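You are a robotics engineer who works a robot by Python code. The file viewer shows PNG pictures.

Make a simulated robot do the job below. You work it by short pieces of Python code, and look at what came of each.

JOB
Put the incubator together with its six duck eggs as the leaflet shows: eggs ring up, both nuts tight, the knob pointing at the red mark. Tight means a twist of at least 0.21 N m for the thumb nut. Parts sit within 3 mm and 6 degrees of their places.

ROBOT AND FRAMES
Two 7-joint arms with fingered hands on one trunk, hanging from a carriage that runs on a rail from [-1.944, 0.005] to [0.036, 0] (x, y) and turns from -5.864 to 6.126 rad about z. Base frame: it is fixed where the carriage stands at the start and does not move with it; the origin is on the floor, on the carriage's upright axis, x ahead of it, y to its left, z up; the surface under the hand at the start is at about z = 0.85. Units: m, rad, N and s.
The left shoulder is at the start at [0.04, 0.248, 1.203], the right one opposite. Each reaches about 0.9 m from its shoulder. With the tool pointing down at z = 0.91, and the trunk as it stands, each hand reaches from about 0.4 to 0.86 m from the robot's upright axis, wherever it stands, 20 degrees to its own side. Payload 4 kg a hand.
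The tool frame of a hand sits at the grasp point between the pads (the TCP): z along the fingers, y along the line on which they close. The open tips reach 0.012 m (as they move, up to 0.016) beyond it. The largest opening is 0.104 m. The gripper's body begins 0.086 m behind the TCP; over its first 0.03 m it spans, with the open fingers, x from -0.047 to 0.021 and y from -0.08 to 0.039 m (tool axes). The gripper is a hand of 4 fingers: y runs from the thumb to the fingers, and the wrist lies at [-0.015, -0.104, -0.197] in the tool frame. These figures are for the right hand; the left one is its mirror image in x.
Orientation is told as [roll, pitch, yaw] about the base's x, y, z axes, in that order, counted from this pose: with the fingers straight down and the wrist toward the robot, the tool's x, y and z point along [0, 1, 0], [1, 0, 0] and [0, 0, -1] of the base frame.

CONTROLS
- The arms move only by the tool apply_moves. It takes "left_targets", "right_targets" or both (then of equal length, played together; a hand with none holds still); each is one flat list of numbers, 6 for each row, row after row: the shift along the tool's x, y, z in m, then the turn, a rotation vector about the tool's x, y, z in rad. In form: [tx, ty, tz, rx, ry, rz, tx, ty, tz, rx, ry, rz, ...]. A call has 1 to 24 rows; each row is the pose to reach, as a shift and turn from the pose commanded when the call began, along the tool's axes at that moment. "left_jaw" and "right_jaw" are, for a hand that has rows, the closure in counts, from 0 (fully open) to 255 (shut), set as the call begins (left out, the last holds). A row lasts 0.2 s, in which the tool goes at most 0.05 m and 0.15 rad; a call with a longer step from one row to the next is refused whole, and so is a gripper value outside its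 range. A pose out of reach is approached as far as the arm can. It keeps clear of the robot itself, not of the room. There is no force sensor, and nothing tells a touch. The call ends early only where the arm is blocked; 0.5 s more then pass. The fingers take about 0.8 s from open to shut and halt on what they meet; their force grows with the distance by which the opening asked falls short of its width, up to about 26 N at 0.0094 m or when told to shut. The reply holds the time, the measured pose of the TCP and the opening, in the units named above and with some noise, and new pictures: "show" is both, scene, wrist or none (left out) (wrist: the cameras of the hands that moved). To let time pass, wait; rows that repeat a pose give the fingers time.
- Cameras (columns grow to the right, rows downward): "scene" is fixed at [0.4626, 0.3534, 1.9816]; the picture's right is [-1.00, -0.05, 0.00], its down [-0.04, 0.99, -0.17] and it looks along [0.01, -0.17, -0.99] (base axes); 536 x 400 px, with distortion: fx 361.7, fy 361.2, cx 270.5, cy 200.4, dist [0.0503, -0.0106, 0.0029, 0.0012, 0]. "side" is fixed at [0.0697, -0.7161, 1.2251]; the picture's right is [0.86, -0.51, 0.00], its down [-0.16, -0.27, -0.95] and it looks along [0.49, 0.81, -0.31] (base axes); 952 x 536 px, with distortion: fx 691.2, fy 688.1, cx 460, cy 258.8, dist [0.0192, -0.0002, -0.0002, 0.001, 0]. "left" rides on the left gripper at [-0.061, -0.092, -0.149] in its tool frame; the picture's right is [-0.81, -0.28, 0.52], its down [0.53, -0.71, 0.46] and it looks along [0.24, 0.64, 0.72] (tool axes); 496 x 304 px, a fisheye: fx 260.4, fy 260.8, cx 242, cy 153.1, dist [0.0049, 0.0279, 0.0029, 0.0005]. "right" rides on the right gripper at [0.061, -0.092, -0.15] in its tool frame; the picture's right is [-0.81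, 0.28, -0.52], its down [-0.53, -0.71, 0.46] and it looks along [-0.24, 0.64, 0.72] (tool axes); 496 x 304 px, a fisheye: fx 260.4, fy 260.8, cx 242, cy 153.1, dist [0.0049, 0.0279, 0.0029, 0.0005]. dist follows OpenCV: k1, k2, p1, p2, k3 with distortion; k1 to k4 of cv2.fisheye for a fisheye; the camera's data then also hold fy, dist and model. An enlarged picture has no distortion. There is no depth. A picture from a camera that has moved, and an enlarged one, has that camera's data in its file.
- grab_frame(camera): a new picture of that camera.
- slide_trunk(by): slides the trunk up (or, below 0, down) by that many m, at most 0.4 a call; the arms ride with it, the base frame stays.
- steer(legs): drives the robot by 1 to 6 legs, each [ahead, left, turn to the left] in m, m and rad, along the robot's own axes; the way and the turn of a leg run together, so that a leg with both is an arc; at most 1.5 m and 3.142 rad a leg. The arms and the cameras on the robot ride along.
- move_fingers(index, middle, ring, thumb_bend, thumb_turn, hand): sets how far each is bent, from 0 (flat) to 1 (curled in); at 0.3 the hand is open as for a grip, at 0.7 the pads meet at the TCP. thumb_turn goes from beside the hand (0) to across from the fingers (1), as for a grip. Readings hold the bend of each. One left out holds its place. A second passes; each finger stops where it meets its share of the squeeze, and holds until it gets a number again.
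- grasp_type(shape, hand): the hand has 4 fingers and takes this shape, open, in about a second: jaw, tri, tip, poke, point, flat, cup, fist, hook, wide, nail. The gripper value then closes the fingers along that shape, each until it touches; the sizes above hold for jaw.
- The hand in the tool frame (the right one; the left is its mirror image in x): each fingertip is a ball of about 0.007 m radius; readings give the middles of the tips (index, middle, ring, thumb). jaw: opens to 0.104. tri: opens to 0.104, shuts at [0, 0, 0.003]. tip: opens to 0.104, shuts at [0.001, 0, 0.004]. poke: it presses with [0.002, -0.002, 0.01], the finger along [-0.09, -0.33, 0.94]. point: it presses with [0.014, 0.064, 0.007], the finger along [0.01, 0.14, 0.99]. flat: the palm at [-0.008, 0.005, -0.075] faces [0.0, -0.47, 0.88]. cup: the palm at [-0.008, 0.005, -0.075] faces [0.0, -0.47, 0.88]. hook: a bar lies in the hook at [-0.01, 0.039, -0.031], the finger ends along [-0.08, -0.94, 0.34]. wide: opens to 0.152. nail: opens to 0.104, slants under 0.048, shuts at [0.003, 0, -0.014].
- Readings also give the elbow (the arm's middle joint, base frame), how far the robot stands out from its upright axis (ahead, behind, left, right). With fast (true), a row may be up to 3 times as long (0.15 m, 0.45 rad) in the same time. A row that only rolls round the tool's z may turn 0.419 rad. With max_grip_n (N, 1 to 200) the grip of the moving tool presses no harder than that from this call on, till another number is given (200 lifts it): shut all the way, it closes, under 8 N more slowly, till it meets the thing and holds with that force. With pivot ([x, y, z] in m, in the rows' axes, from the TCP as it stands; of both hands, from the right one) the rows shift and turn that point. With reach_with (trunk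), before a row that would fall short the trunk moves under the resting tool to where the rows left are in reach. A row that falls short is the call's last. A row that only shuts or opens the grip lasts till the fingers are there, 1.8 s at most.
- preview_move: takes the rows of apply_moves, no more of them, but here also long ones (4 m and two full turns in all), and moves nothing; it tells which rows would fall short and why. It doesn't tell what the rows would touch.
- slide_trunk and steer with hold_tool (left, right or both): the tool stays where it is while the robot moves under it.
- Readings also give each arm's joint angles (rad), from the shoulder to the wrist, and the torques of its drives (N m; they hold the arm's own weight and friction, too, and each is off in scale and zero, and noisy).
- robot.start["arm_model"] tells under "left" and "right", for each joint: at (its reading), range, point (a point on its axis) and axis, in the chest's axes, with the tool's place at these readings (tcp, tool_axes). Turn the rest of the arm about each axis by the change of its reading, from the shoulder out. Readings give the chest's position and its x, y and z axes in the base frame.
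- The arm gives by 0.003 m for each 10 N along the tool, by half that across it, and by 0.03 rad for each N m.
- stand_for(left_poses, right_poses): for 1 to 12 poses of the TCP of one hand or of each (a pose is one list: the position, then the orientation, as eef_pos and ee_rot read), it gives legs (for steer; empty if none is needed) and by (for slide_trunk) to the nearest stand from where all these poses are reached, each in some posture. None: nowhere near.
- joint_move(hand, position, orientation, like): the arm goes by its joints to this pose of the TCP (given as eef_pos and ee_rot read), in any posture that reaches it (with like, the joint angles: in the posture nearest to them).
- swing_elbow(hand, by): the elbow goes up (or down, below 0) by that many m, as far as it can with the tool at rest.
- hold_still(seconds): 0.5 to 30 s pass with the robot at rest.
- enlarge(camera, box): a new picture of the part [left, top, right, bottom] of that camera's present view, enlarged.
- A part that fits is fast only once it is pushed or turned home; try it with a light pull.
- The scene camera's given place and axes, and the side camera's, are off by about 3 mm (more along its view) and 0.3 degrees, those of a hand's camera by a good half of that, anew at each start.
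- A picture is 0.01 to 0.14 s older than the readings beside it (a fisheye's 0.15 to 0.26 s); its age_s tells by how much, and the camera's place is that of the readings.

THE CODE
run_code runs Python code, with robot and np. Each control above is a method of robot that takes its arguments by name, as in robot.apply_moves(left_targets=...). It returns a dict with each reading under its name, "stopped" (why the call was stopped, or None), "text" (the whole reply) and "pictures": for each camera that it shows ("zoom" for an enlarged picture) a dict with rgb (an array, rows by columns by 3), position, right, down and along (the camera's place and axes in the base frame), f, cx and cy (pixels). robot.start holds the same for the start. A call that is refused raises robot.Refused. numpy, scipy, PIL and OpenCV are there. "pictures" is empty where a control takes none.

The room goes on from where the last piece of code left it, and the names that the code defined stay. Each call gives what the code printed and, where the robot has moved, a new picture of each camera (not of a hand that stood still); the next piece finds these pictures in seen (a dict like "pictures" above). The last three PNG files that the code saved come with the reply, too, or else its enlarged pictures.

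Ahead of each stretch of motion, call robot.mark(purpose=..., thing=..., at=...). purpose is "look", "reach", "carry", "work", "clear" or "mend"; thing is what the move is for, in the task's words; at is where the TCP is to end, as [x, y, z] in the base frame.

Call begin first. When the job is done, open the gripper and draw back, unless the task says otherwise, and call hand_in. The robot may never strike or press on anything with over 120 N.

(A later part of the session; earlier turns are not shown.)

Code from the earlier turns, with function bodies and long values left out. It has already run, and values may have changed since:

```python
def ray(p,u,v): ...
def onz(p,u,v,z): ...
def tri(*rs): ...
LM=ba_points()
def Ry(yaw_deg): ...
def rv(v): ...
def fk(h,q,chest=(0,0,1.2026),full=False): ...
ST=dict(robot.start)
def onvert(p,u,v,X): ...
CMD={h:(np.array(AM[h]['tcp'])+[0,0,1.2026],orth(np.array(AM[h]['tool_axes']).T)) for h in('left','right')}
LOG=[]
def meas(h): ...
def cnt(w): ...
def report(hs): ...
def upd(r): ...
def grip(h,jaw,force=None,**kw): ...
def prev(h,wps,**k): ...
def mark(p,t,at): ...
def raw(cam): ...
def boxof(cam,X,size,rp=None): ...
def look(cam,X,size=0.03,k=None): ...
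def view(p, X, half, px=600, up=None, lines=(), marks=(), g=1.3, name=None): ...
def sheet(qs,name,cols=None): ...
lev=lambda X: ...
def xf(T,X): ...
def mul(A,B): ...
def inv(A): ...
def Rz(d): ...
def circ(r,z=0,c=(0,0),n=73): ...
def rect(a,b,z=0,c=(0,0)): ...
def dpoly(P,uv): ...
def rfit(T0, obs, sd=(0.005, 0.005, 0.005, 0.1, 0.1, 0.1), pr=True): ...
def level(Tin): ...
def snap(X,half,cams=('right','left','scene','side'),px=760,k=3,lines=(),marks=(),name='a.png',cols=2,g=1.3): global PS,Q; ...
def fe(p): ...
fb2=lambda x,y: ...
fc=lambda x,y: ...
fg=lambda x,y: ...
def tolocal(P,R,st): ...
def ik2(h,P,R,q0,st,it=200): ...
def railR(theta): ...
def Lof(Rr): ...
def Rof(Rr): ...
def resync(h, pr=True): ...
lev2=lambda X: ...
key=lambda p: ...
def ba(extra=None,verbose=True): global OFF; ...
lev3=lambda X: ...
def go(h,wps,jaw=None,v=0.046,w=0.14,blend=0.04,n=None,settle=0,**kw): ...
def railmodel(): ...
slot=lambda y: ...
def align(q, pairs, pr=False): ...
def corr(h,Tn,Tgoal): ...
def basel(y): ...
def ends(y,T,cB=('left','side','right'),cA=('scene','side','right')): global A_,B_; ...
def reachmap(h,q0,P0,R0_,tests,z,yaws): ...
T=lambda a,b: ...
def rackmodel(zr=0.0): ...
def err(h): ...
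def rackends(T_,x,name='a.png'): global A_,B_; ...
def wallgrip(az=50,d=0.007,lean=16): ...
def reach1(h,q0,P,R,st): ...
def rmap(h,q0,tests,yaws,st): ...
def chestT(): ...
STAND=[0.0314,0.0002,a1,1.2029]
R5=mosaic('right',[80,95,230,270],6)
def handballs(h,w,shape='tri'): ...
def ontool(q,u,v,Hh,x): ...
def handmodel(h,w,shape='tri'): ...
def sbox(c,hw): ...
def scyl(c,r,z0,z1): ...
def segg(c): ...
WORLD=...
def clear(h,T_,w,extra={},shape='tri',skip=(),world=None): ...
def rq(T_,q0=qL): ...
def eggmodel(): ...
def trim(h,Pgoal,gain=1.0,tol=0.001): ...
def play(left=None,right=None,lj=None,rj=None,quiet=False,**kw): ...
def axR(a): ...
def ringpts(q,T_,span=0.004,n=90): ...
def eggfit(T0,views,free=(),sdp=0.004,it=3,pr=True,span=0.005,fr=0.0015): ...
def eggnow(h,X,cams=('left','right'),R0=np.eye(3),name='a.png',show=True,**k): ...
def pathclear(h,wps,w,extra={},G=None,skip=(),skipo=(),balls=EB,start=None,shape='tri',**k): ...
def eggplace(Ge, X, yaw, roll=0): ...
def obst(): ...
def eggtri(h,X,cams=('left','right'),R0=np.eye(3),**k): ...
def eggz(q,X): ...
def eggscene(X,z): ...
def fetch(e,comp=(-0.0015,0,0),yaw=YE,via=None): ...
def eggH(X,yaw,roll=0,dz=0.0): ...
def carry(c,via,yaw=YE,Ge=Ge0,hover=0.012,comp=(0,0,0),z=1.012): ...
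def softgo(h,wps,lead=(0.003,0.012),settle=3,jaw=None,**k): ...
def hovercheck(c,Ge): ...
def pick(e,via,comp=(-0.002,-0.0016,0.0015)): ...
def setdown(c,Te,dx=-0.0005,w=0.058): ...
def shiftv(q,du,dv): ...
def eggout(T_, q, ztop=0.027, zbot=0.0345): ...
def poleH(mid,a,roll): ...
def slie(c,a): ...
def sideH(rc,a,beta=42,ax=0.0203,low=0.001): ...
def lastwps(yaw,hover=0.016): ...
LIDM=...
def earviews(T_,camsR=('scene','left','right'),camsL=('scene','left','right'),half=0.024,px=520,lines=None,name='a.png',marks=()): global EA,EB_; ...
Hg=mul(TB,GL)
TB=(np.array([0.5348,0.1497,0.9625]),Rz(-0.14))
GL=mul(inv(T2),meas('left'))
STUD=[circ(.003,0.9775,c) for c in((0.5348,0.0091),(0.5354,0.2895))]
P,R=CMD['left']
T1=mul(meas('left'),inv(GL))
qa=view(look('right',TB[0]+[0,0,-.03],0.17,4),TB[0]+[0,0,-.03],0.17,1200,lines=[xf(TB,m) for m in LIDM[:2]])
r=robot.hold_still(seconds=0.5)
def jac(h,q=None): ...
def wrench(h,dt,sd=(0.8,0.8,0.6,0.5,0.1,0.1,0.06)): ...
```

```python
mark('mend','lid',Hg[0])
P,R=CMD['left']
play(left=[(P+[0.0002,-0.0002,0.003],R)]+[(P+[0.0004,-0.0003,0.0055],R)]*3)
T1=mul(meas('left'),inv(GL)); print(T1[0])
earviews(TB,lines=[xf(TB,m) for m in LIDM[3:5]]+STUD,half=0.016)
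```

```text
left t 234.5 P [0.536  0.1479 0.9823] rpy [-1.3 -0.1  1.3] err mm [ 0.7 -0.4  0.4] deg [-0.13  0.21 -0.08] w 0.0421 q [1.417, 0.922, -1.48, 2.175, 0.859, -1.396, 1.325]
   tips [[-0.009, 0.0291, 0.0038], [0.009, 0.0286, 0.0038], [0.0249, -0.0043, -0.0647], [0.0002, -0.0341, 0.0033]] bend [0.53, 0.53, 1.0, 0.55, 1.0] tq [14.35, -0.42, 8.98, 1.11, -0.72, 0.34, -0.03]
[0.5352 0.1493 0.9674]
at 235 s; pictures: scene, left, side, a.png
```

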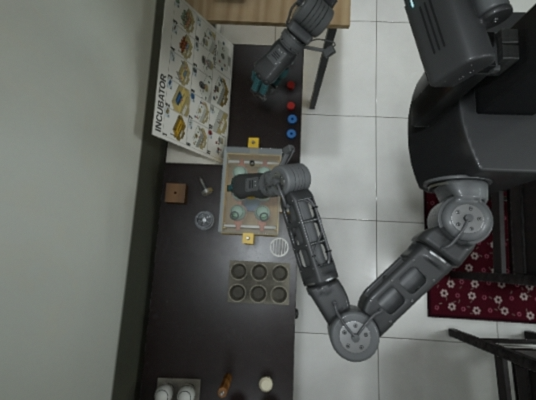

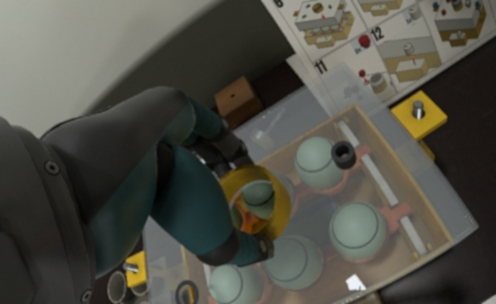

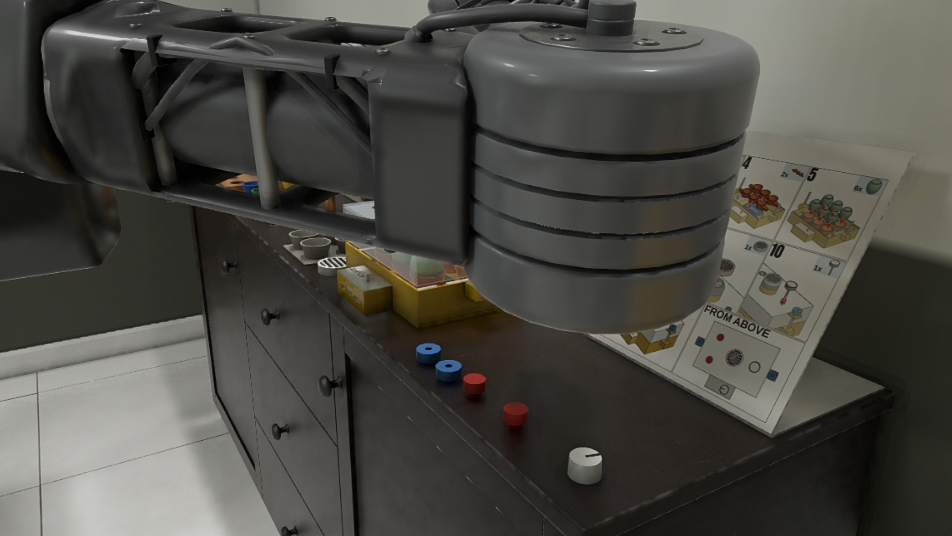

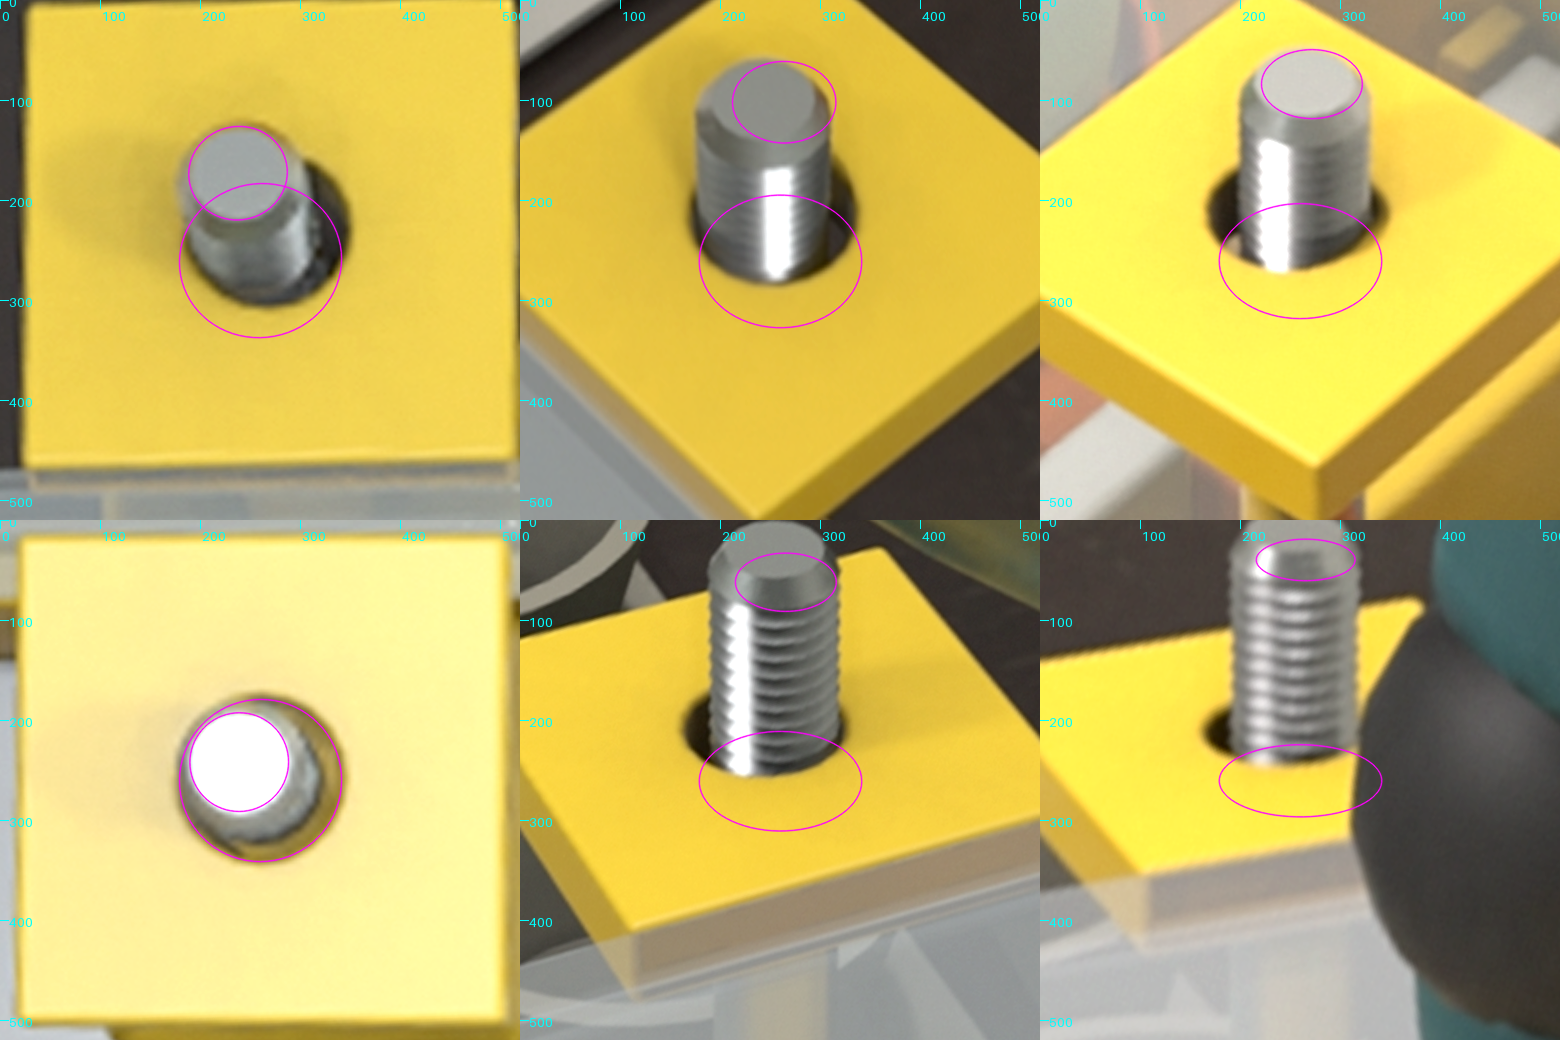

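```python
P,R=CMD['left']
play(left=[(P+[0.0008,0,0.0012],Rz(0.15)@R)]*3)
earviews(TB,lines=[xf(TB,m) for m in LIDM[3:5]]+STUD,half=0.016)
```

```text
left t 235.2 P [0.5355 0.1487 0.9833] rpy [-1.1  0.   1. ] err mm [-0.6  0.4  0.2] deg [ 0.05  0.27 -0.46] w 0.0418 q [1.419, 0.922, -1.478, 2.173, 0.862, -1.395, 1.318]
   tips [[-0.009, 0.0291, 0.0038], [0.0076, 0.0295, 0.0037], [0.0249, -0.0043, -0.0647], [0.0002, -0.0341, 0.0033]] bend [0.53, 0.53, 1.0, 0.55, 1.0] tq [13.98, 0.82, 9.67, 0.59, -0.84, 0.45, -0.01]
at 235 s; pictures: scene, side, a.png
```

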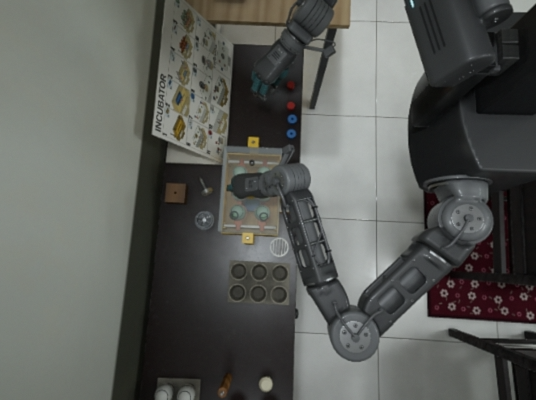

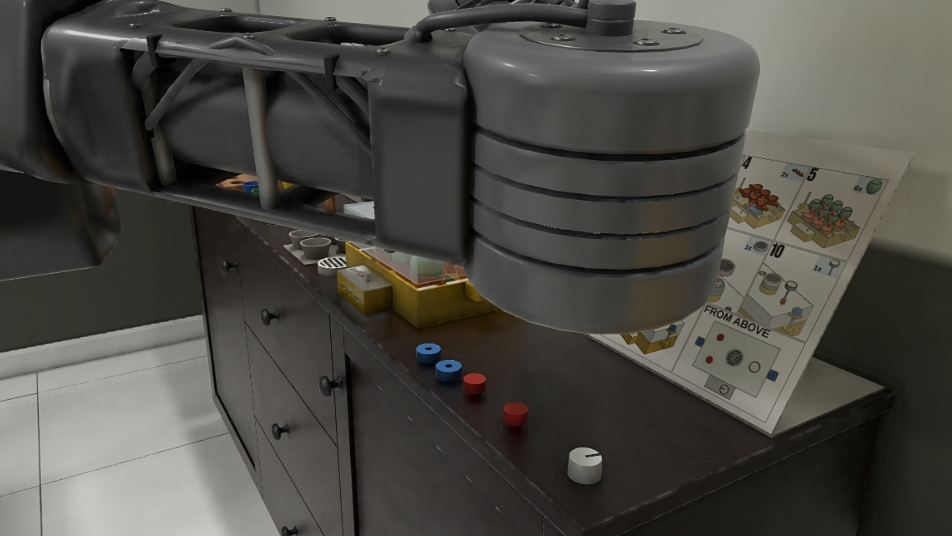

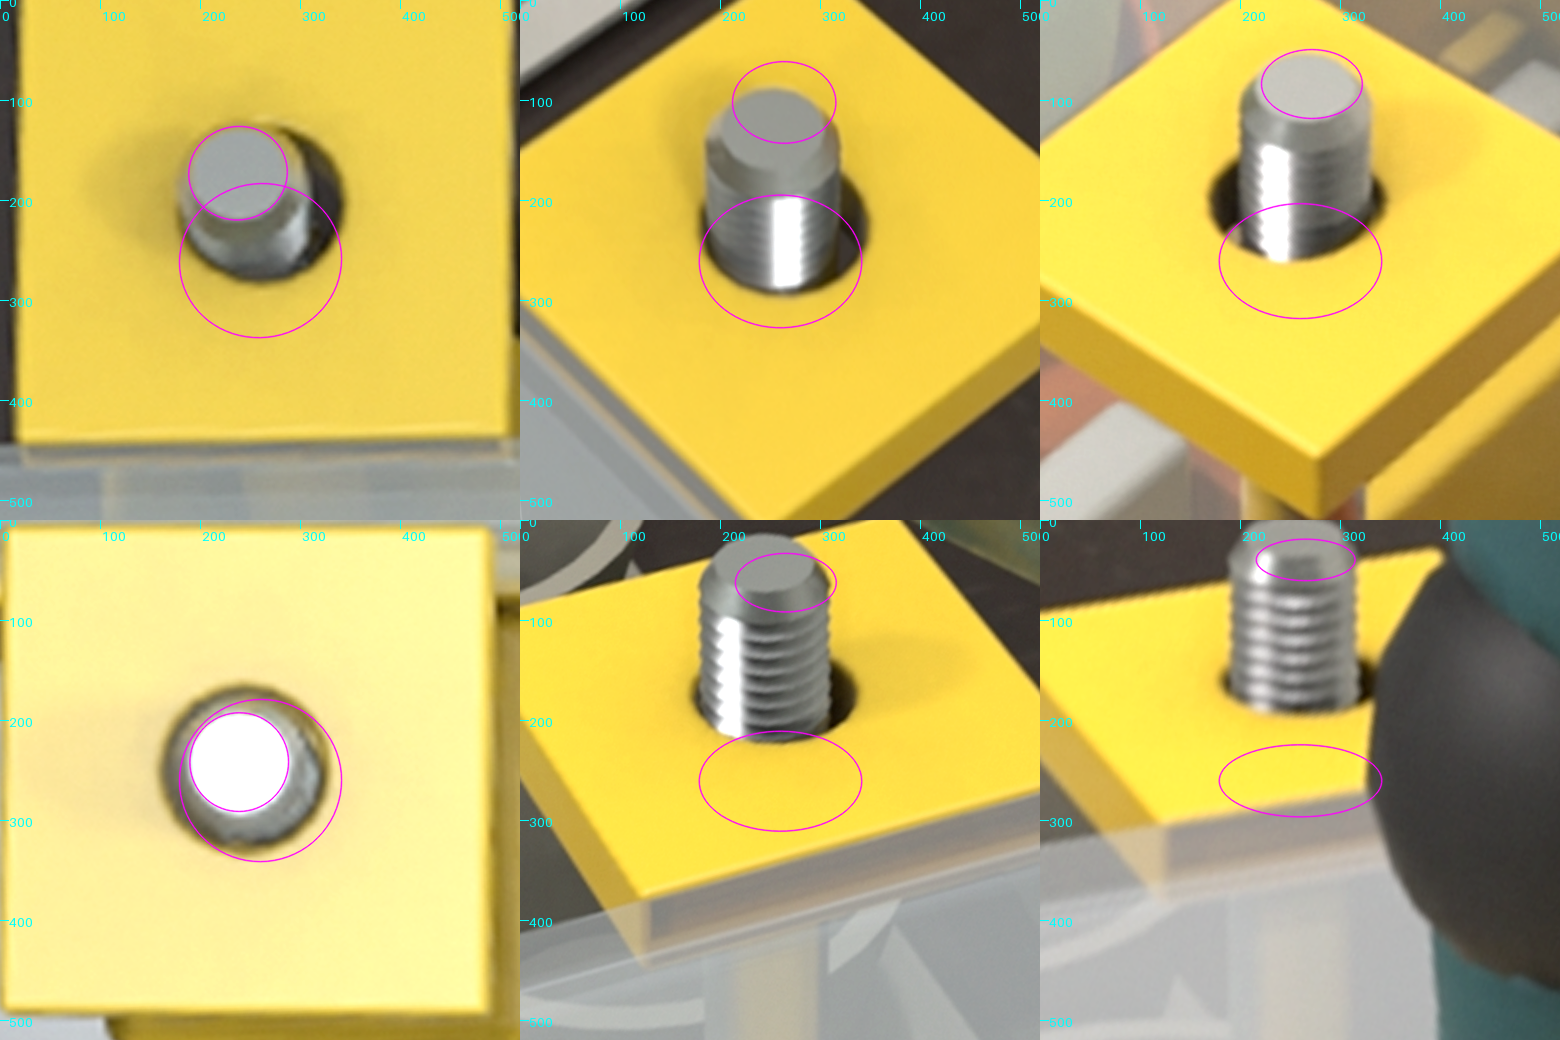

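```python
P,R=CMD['left']
play(left=[(P+[0.0003,0,0],rv(np.radians([0.7,0,0.45]))@R)]*4)
earviews(TB,lines=[xf(TB,m) for m in LIDM[3:5]]+STUD,half=0.016)
```

```text
left t 236.1 P [0.5356 0.1484 0.983 ] rpy [-0.3 -0.3  1.9] err mm [-0.8  0.1 -0.1] deg [0.1  0.01 0.01] w 0.0418 q [1.421, 0.909, -1.484, 2.171, 0.85, -1.417, 1.333]
   tips [[-0.009, 0.0291, 0.0038], [0.0076, 0.0295, 0.0037], [0.0249, -0.0043, -0.0647], [-0.0012, -0.0349, 0.0037]] bend [0.53, 0.53, 1.0, 0.55, 1.0] tq [14.85, 0.04, 9.42, 0.22, -0.88, 0.38, 0.06]
at 236 s; pictures: scene, side, a.png
```

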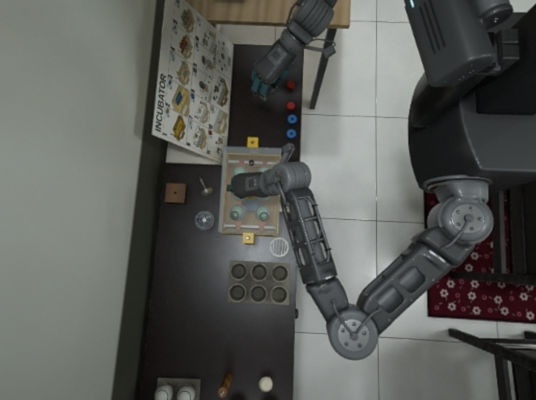

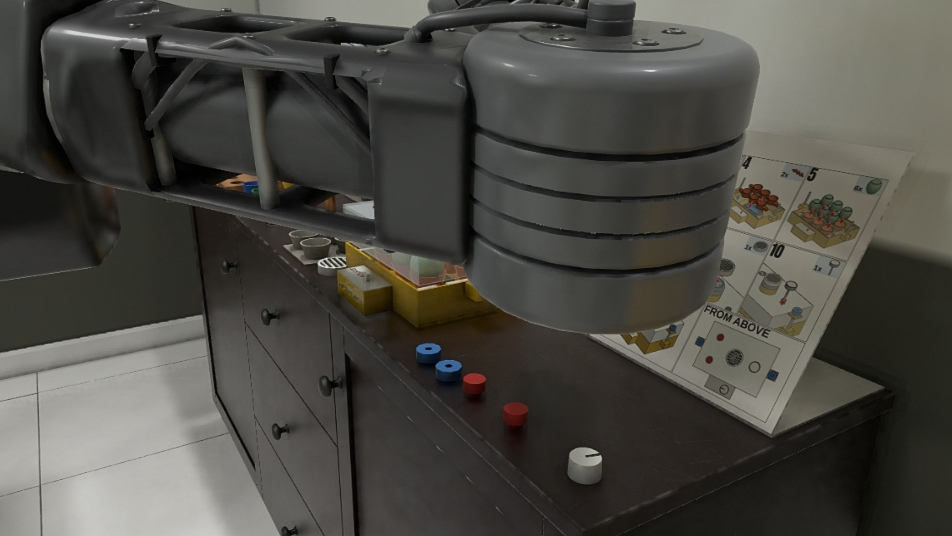

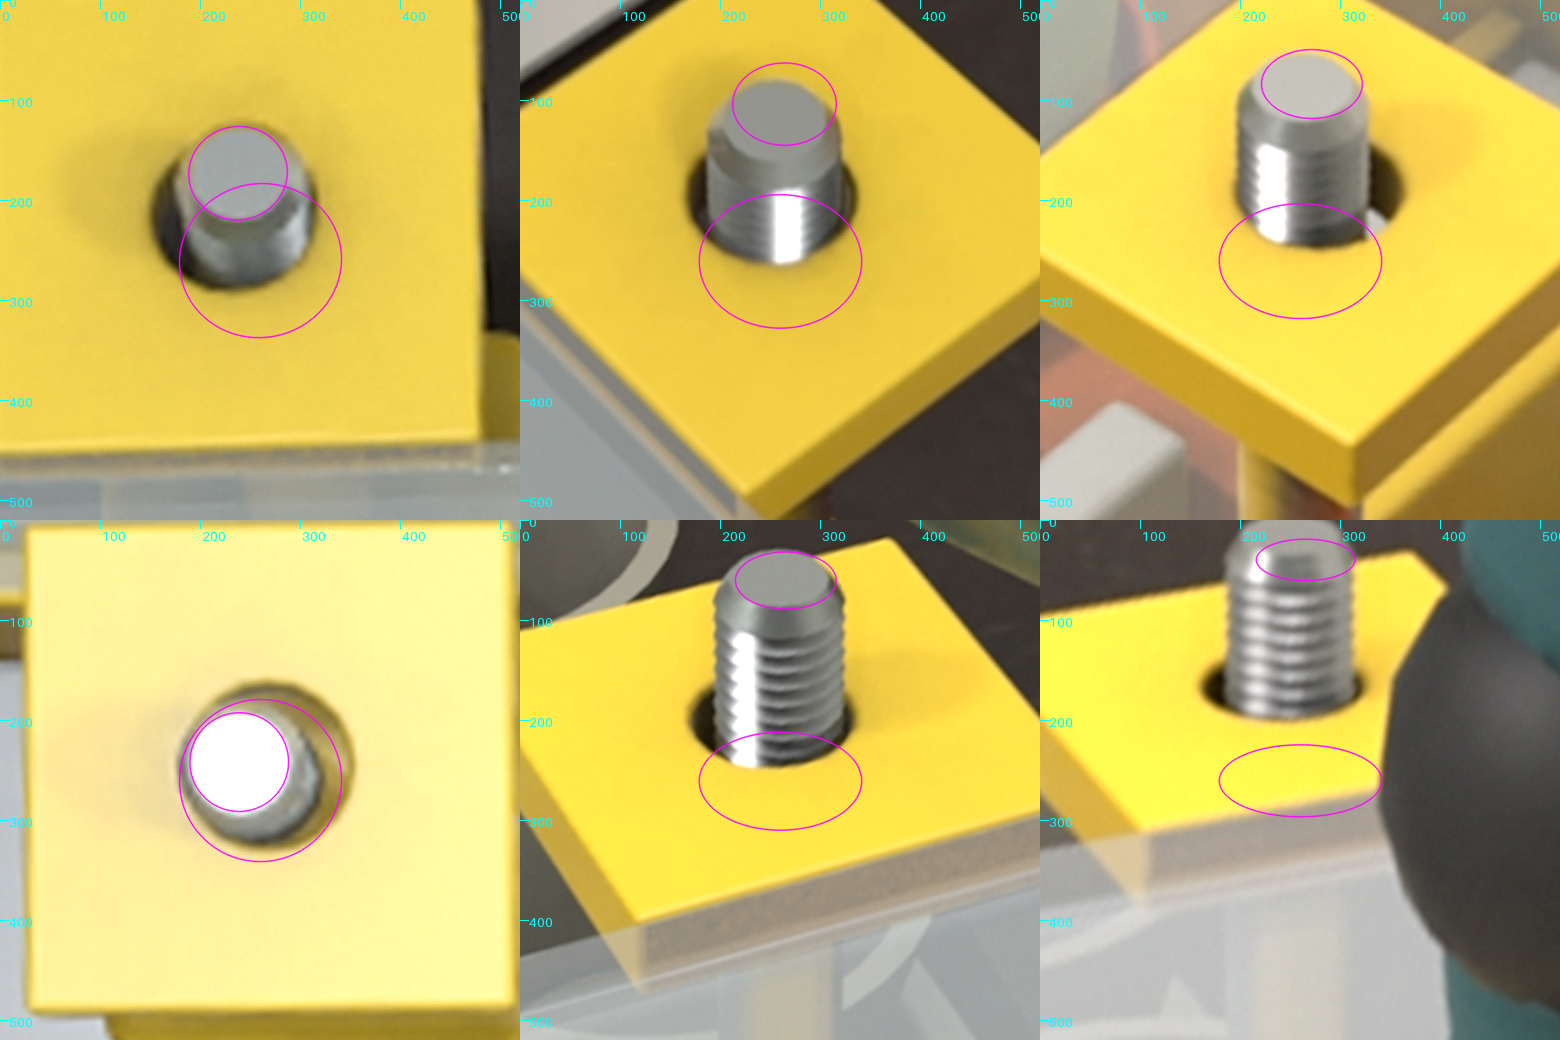

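```python
P,R=CMD['left']
play(left=[(P+[0.0001,0.0002,z/1000],Rz(y)@R) for z,y in((-0.5,-.2),(-1.5,-.35),(-2.5,-.48),(-3.5,-.58),(-5,-.62),(-6.5,-.6),(-7.5,-.55),(-7.5,-.55),(-7.5,-.55))])
earviews(TB,lines=[xf(TB,m) for m in LIDM[3:5]]+STUD,half=0.016)
```

```text
left t 238.0 P [0.537  0.1487 0.9759] rpy [-0.5 -0.3  1.5] err mm [0.5 0.2 0.3] deg [-0.02 -0.05  0.16] w 0.0418 q [1.408, 0.913, -1.489, 2.171, 0.834, -1.401, 1.328]
   tips [[-0.009, 0.0291, 0.0038], [0.0076, 0.0295, 0.0037], [0.0249, -0.0043, -0.0647], [-0.0012, -0.0349, 0.0037]] bend [0.53, 0.53, 1.0, 0.55, 1.0] tq [14.27, -0.42, 9.55, 0.74, -0.89, 0.35, 0.11]
at 238 s; pictures: scene, left, side, a.png
```

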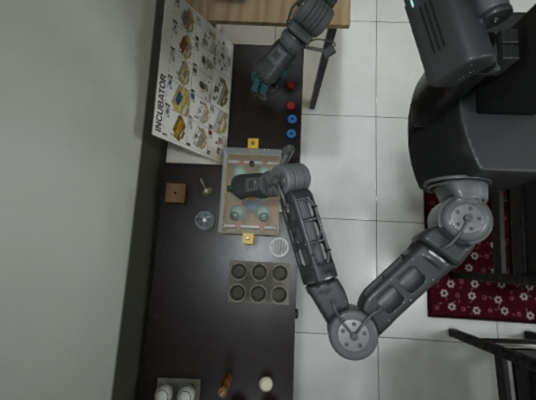

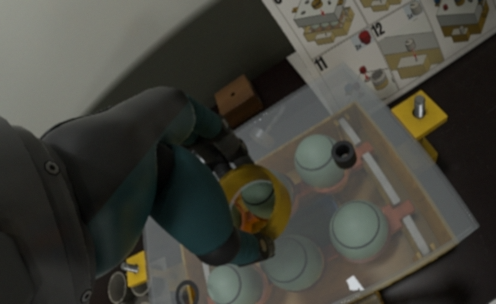

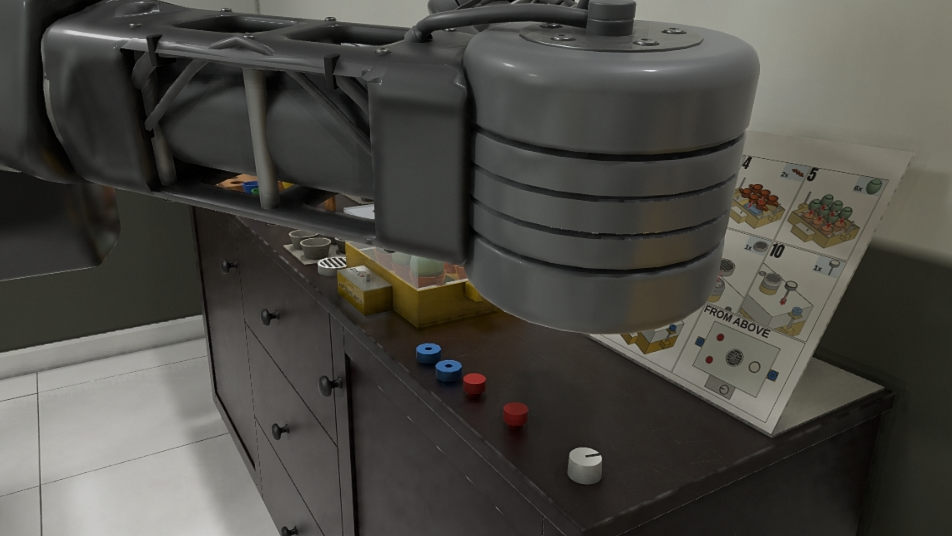

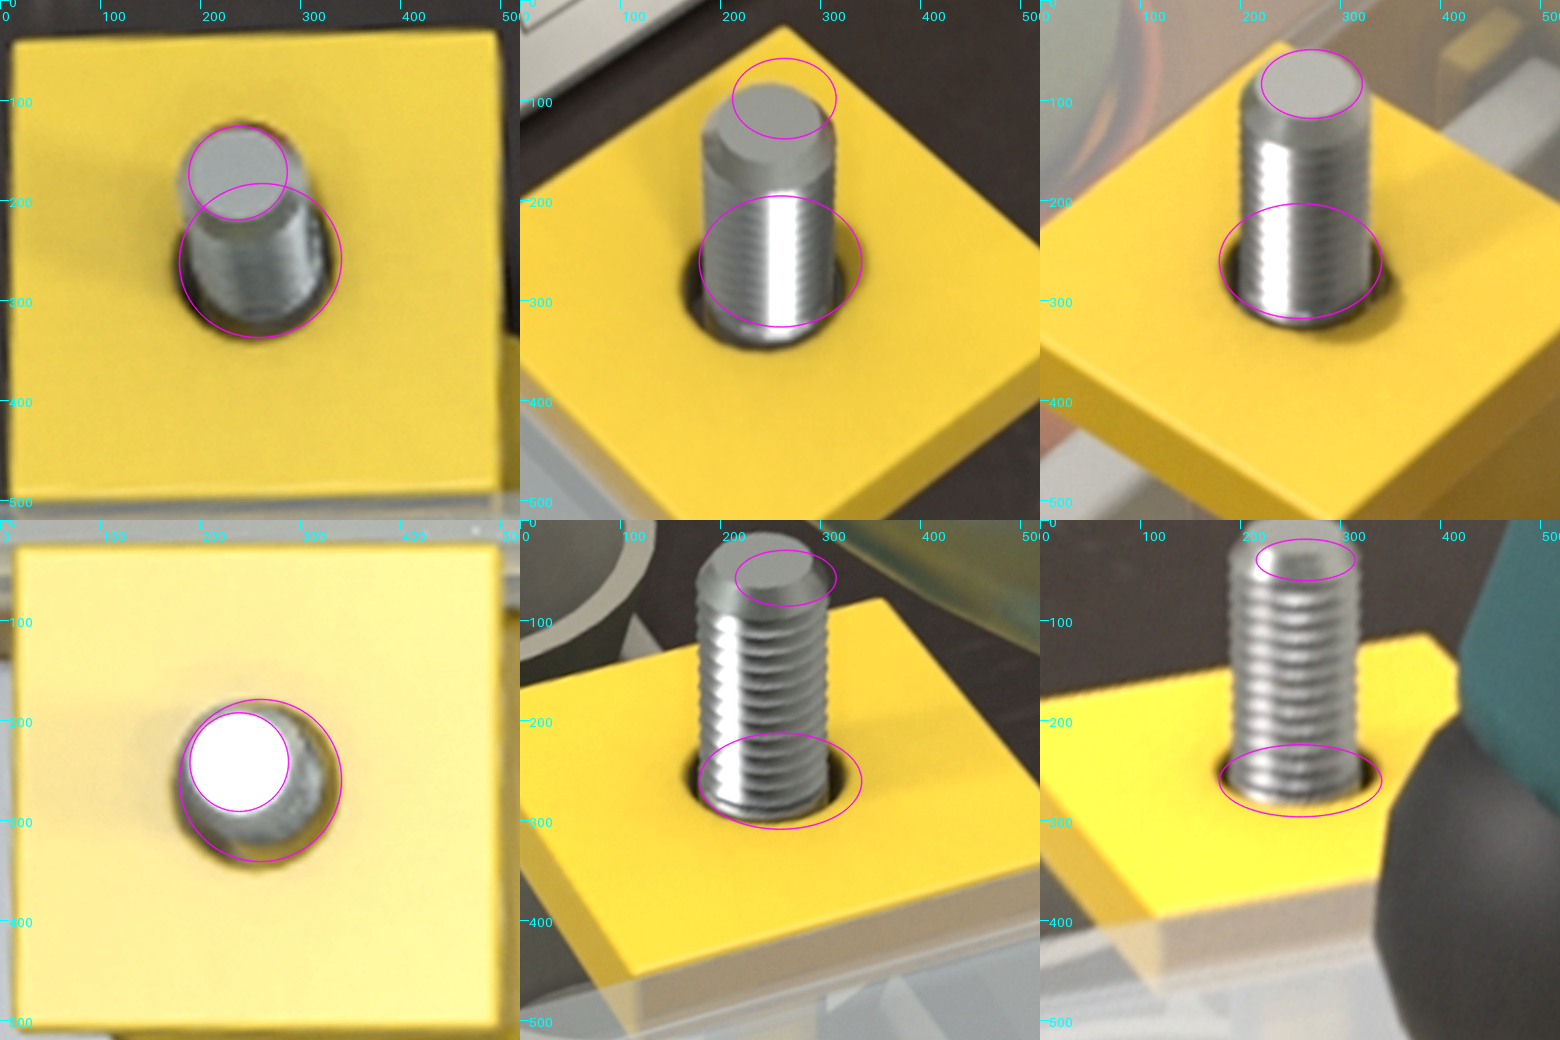

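```python
P,R=CMD['left']
play(left=[(P+[0,0,-0.0012],R)],quiet=True)
mark('clear','lid',P+[0,0,0.06])
grip('left',cnt(0.072))
earviews(TB,lines=[xf(TB,m) for m in LIDM[3:5]]+STUD,half=0.016,name='b.png')
Xn=np.array([0.418,-0.085,0.86])
NV={'scene':view(look('scene',Xn,.05),Xn,.05,800),'side':view(look('side',Xn,.05),Xn,.05,800),'r5':view(R5,Xn,.05,800)}
sheet(list(NV.values()),'a.png',2)
```

```text
left t 239.7 P [0.5363 0.1477 0.9751] rpy [-0.5 -0.3  1.3] err mm [-0.2 -0.8  0.7] deg [-0.02 -0.05 -0.07] w 0.0733 q [1.403, 0.913, -1.491, 2.171, 0.829, -1.398, 1.33]
   tips [[-0.0096, 0.0433, 0.0036], [0.0086, 0.0444, 0.0034], [0.0247, -0.0072, -0.0553], [-0.0001, -0.0453, 0.0036]] bend [0.42, 0.42, 0.95, 0.43, 0.99] tq [12.58, 0.71, 8.25, 0.74, -0.6, 0.31, -0.02]
at 240 s; pictures: scene, left, side, b.png, a.png
```

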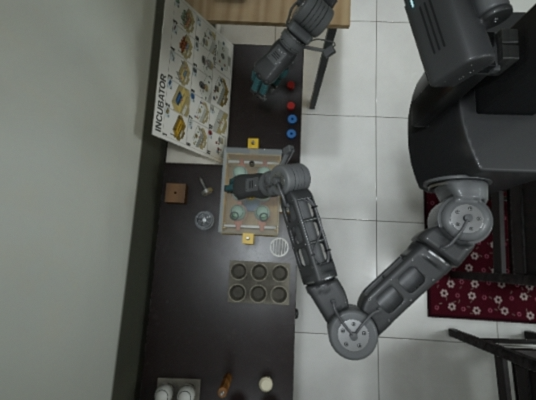

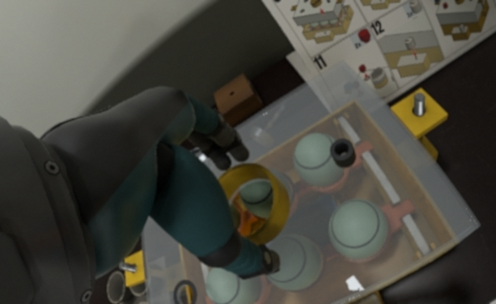

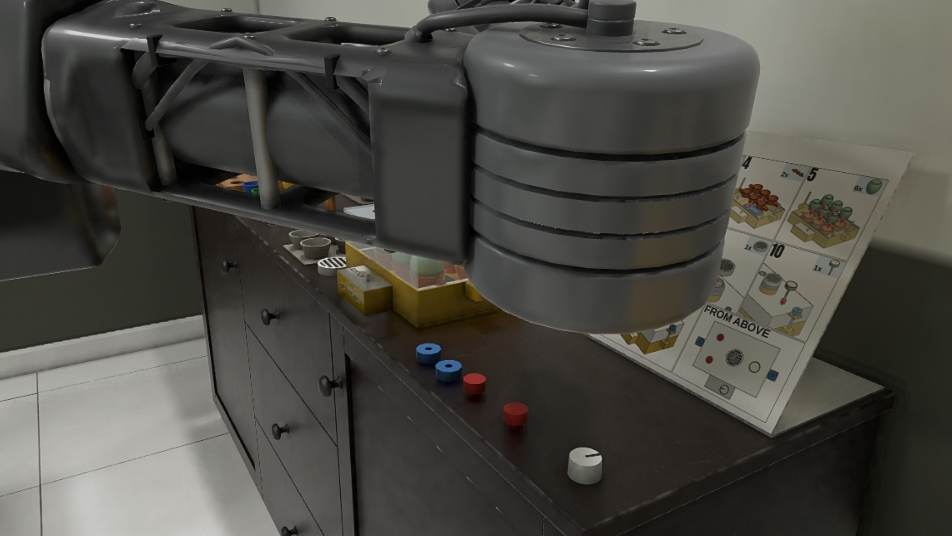

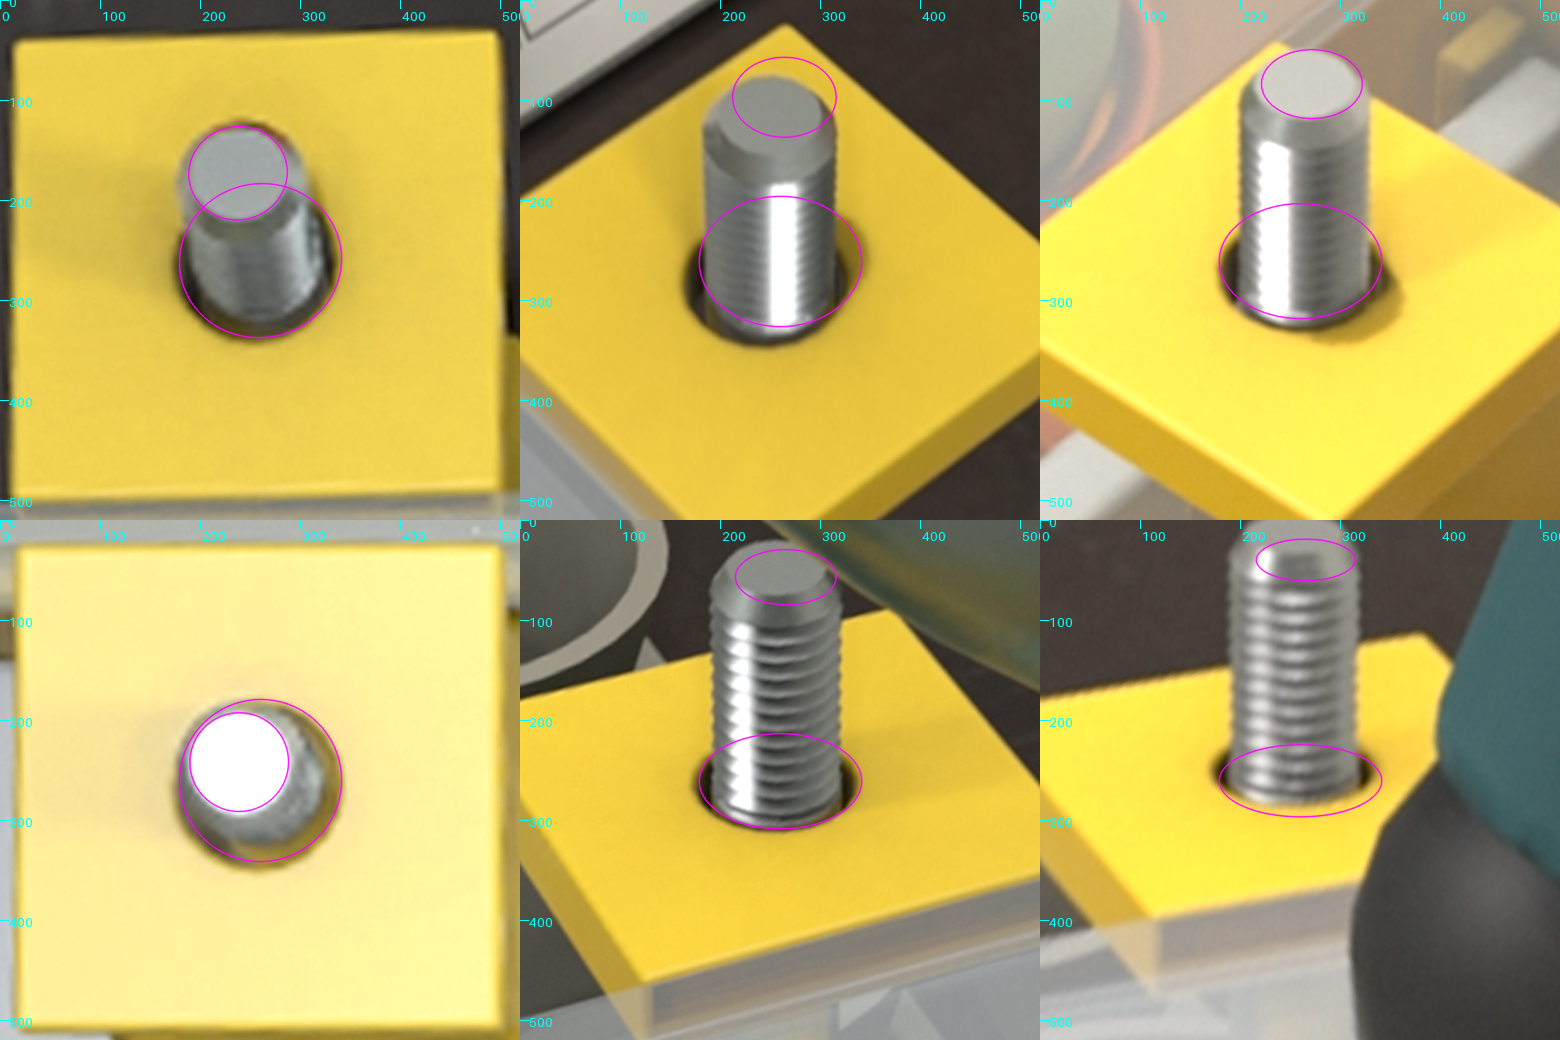

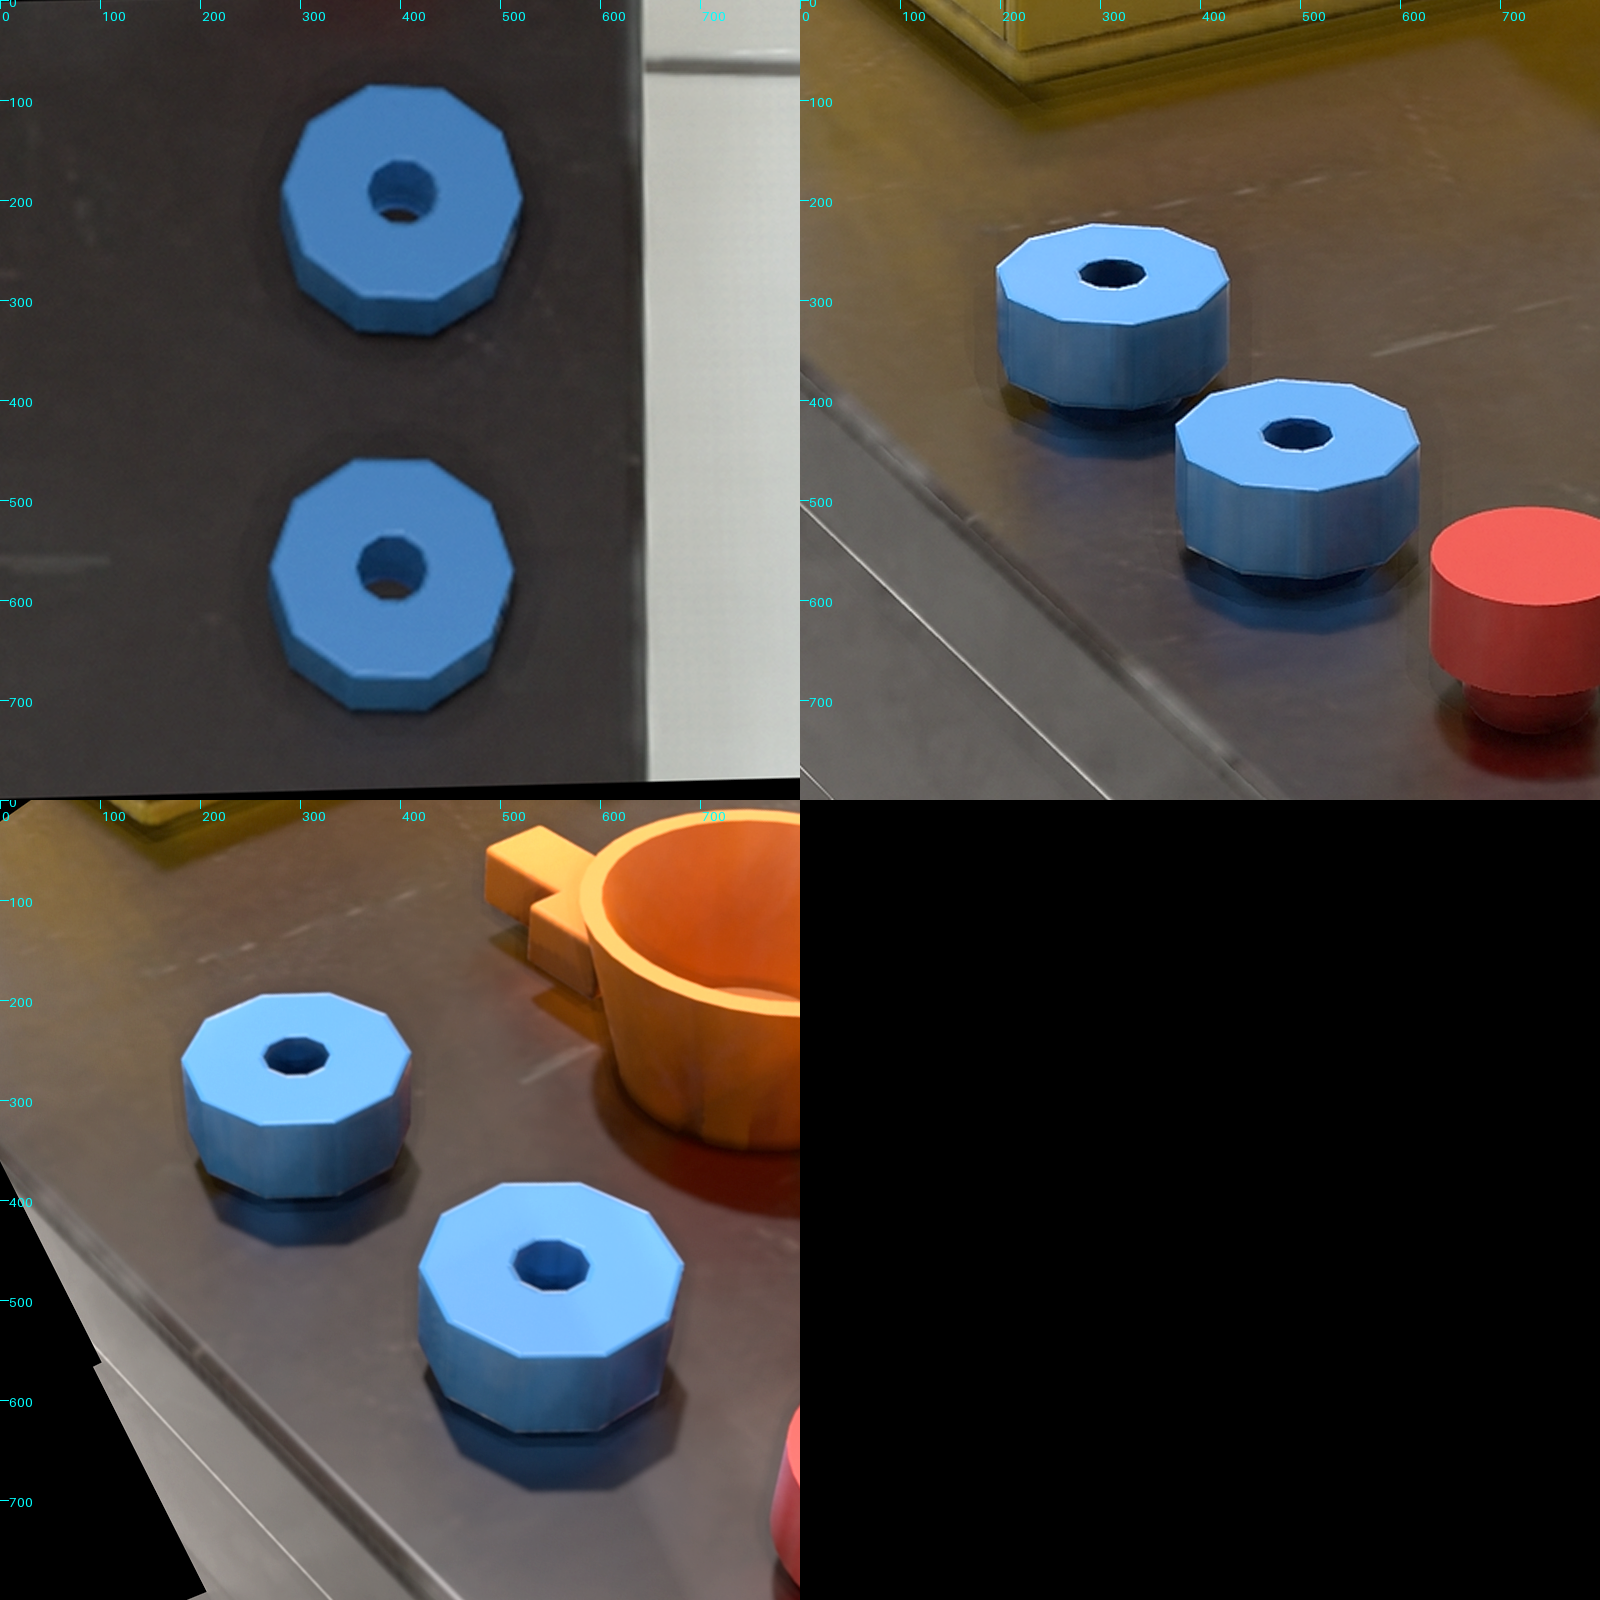

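```python
N1,e=tri(ray(NV['scene'],392,568),ray(NV['side'],312,273)); N2,e2=tri(ray(NV['scene'],402.5,192),ray(NV['side'],497,434)); print(N1,e,N2,e2)
for N,pts in((N1,[(270,570),(514,571)]),(N2,[(282,187),(522,197)])):
    a_,b_=[onz(NV['scene'],*p,N[2]) for p in pts]; d=a_-b_; print(np.linalg.norm(d),np.degrees(np.arctan2(d[1],d[0])))
print('band',onvert(NV['side'],333,324,N1)[2],onvert(NV['side'],333,409,N1)[2])
WORLD['lid']=sbox((.535,.15,.934),(.085,.125,.0285)); WORLD['collar']=scyl((.535,.15),.0291,.96,.983); WORLD['grom']=scyl((.535,.074),.008,.96,.975)
WORLD['earR']=sbox((.535,.01,.96),(.015,.015,.0025)); WORLD['earL']=sbox((.535,.29,.96),(.015,.015,.0025))
WORLD['shaft']=scyl(LM['shaft'],.003,.88,.90)
def leafsd(X):
    n=np.array([-0.265,0,0.148]); n/=np.linalg.norm(n); d=(X-[0.628,0,0.85])@n
    return np.sqrt(np.maximum(d,0)**2+np.maximum(X[:,1]-0.046,0)**2+np.maximum(X[:,2]-1.115,0)**2)
WORLD['leaflet']=leafsd
SM={k:scyl(LM[k],r,.85,z) for k,r,z in(('nut1',.015,.866),('nut2',.015,.866),('plug1',.012,.869),('plug2',.012,.869),('knob',.017,.867))}
def handsd(h,w,T_=None):
    B=handballs(h,w); C=xf(T_ or CMD[h],B[:,:3]); return lambda X:(np.linalg.norm(X[:,None]-C[None],axis=2)-B[None,:,3]).min(1)
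def nutH(N,yaw,dz=-0.0055,dy=0.0012): 
    R=Ry(yaw); return (np.array(N)+[0,0,dz+0.0036]+dy*R[:,1],R)
P,R=CMD['left']
for yaw in(-18,-54):
    Hn=nutH(N1,yaw)
    wps=[(P+[0,0,0.05],R),(np.array([0.41,0.07,1.02]),Ry(yaw*0.8)),(np.array([0.412,-0.035,0.94]),Hn[1]),(Hn[0]+[0,0,0.04],Hn[1]),(Hn[0]+[0,0,0.016],Hn[1])]
    pathclear('left',wps,0.045,{'rh':handsd('right',0.016)},skip=('collar','table'),blend=0.03)
    print(clear('left',Hn,0.042,SM,skip=('table','nut1')),clear('left',Hn,0.042,{'rh':handsd('right',0.016)},world={'x':lambda X:X[:,0]*0+1}))
    prev('left',wps+[Hn],blend=0.03)
```

```text
[ 0.4191 -0.06    0.8668] [0.00017733168430576445, 0.000177331684305769] [ 0.4178 -0.1103  0.8667] [0.000196794650969826, 0.00019679465096975133]
0.0301343114330614 0.6183694753675172
0.03011085136185818 -1.6051821458819353
band 0.8595290777119156 0.8473105711913486
clear hand (5.8, 'lid', 0) load None of 40
(18.7, 'nut2') (93.6, 'rh')
10 every row is in reach
left fingertips at the last pose, as now bent (base frame): [[0.459, -0.082, 0.861], [0.465, -0.066, 0.861], [0.422, -0.034, 0.921], [0.378, -0.047, 0.862]]
clear hand (5.8, 'lid', 0) load None of 41
(-0.2, 'nut2') (92.1, 'rh')
13 every row is in reach
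left fingertips at the last pose, as now bent (base frame): [[0.438, -0.101, 0.861], [0.452, -0.092, 0.861], [0.436, -0.041, 0.921], [0.394, -0.025, 0.862]]
at 240 s; pictures: scene, side
```

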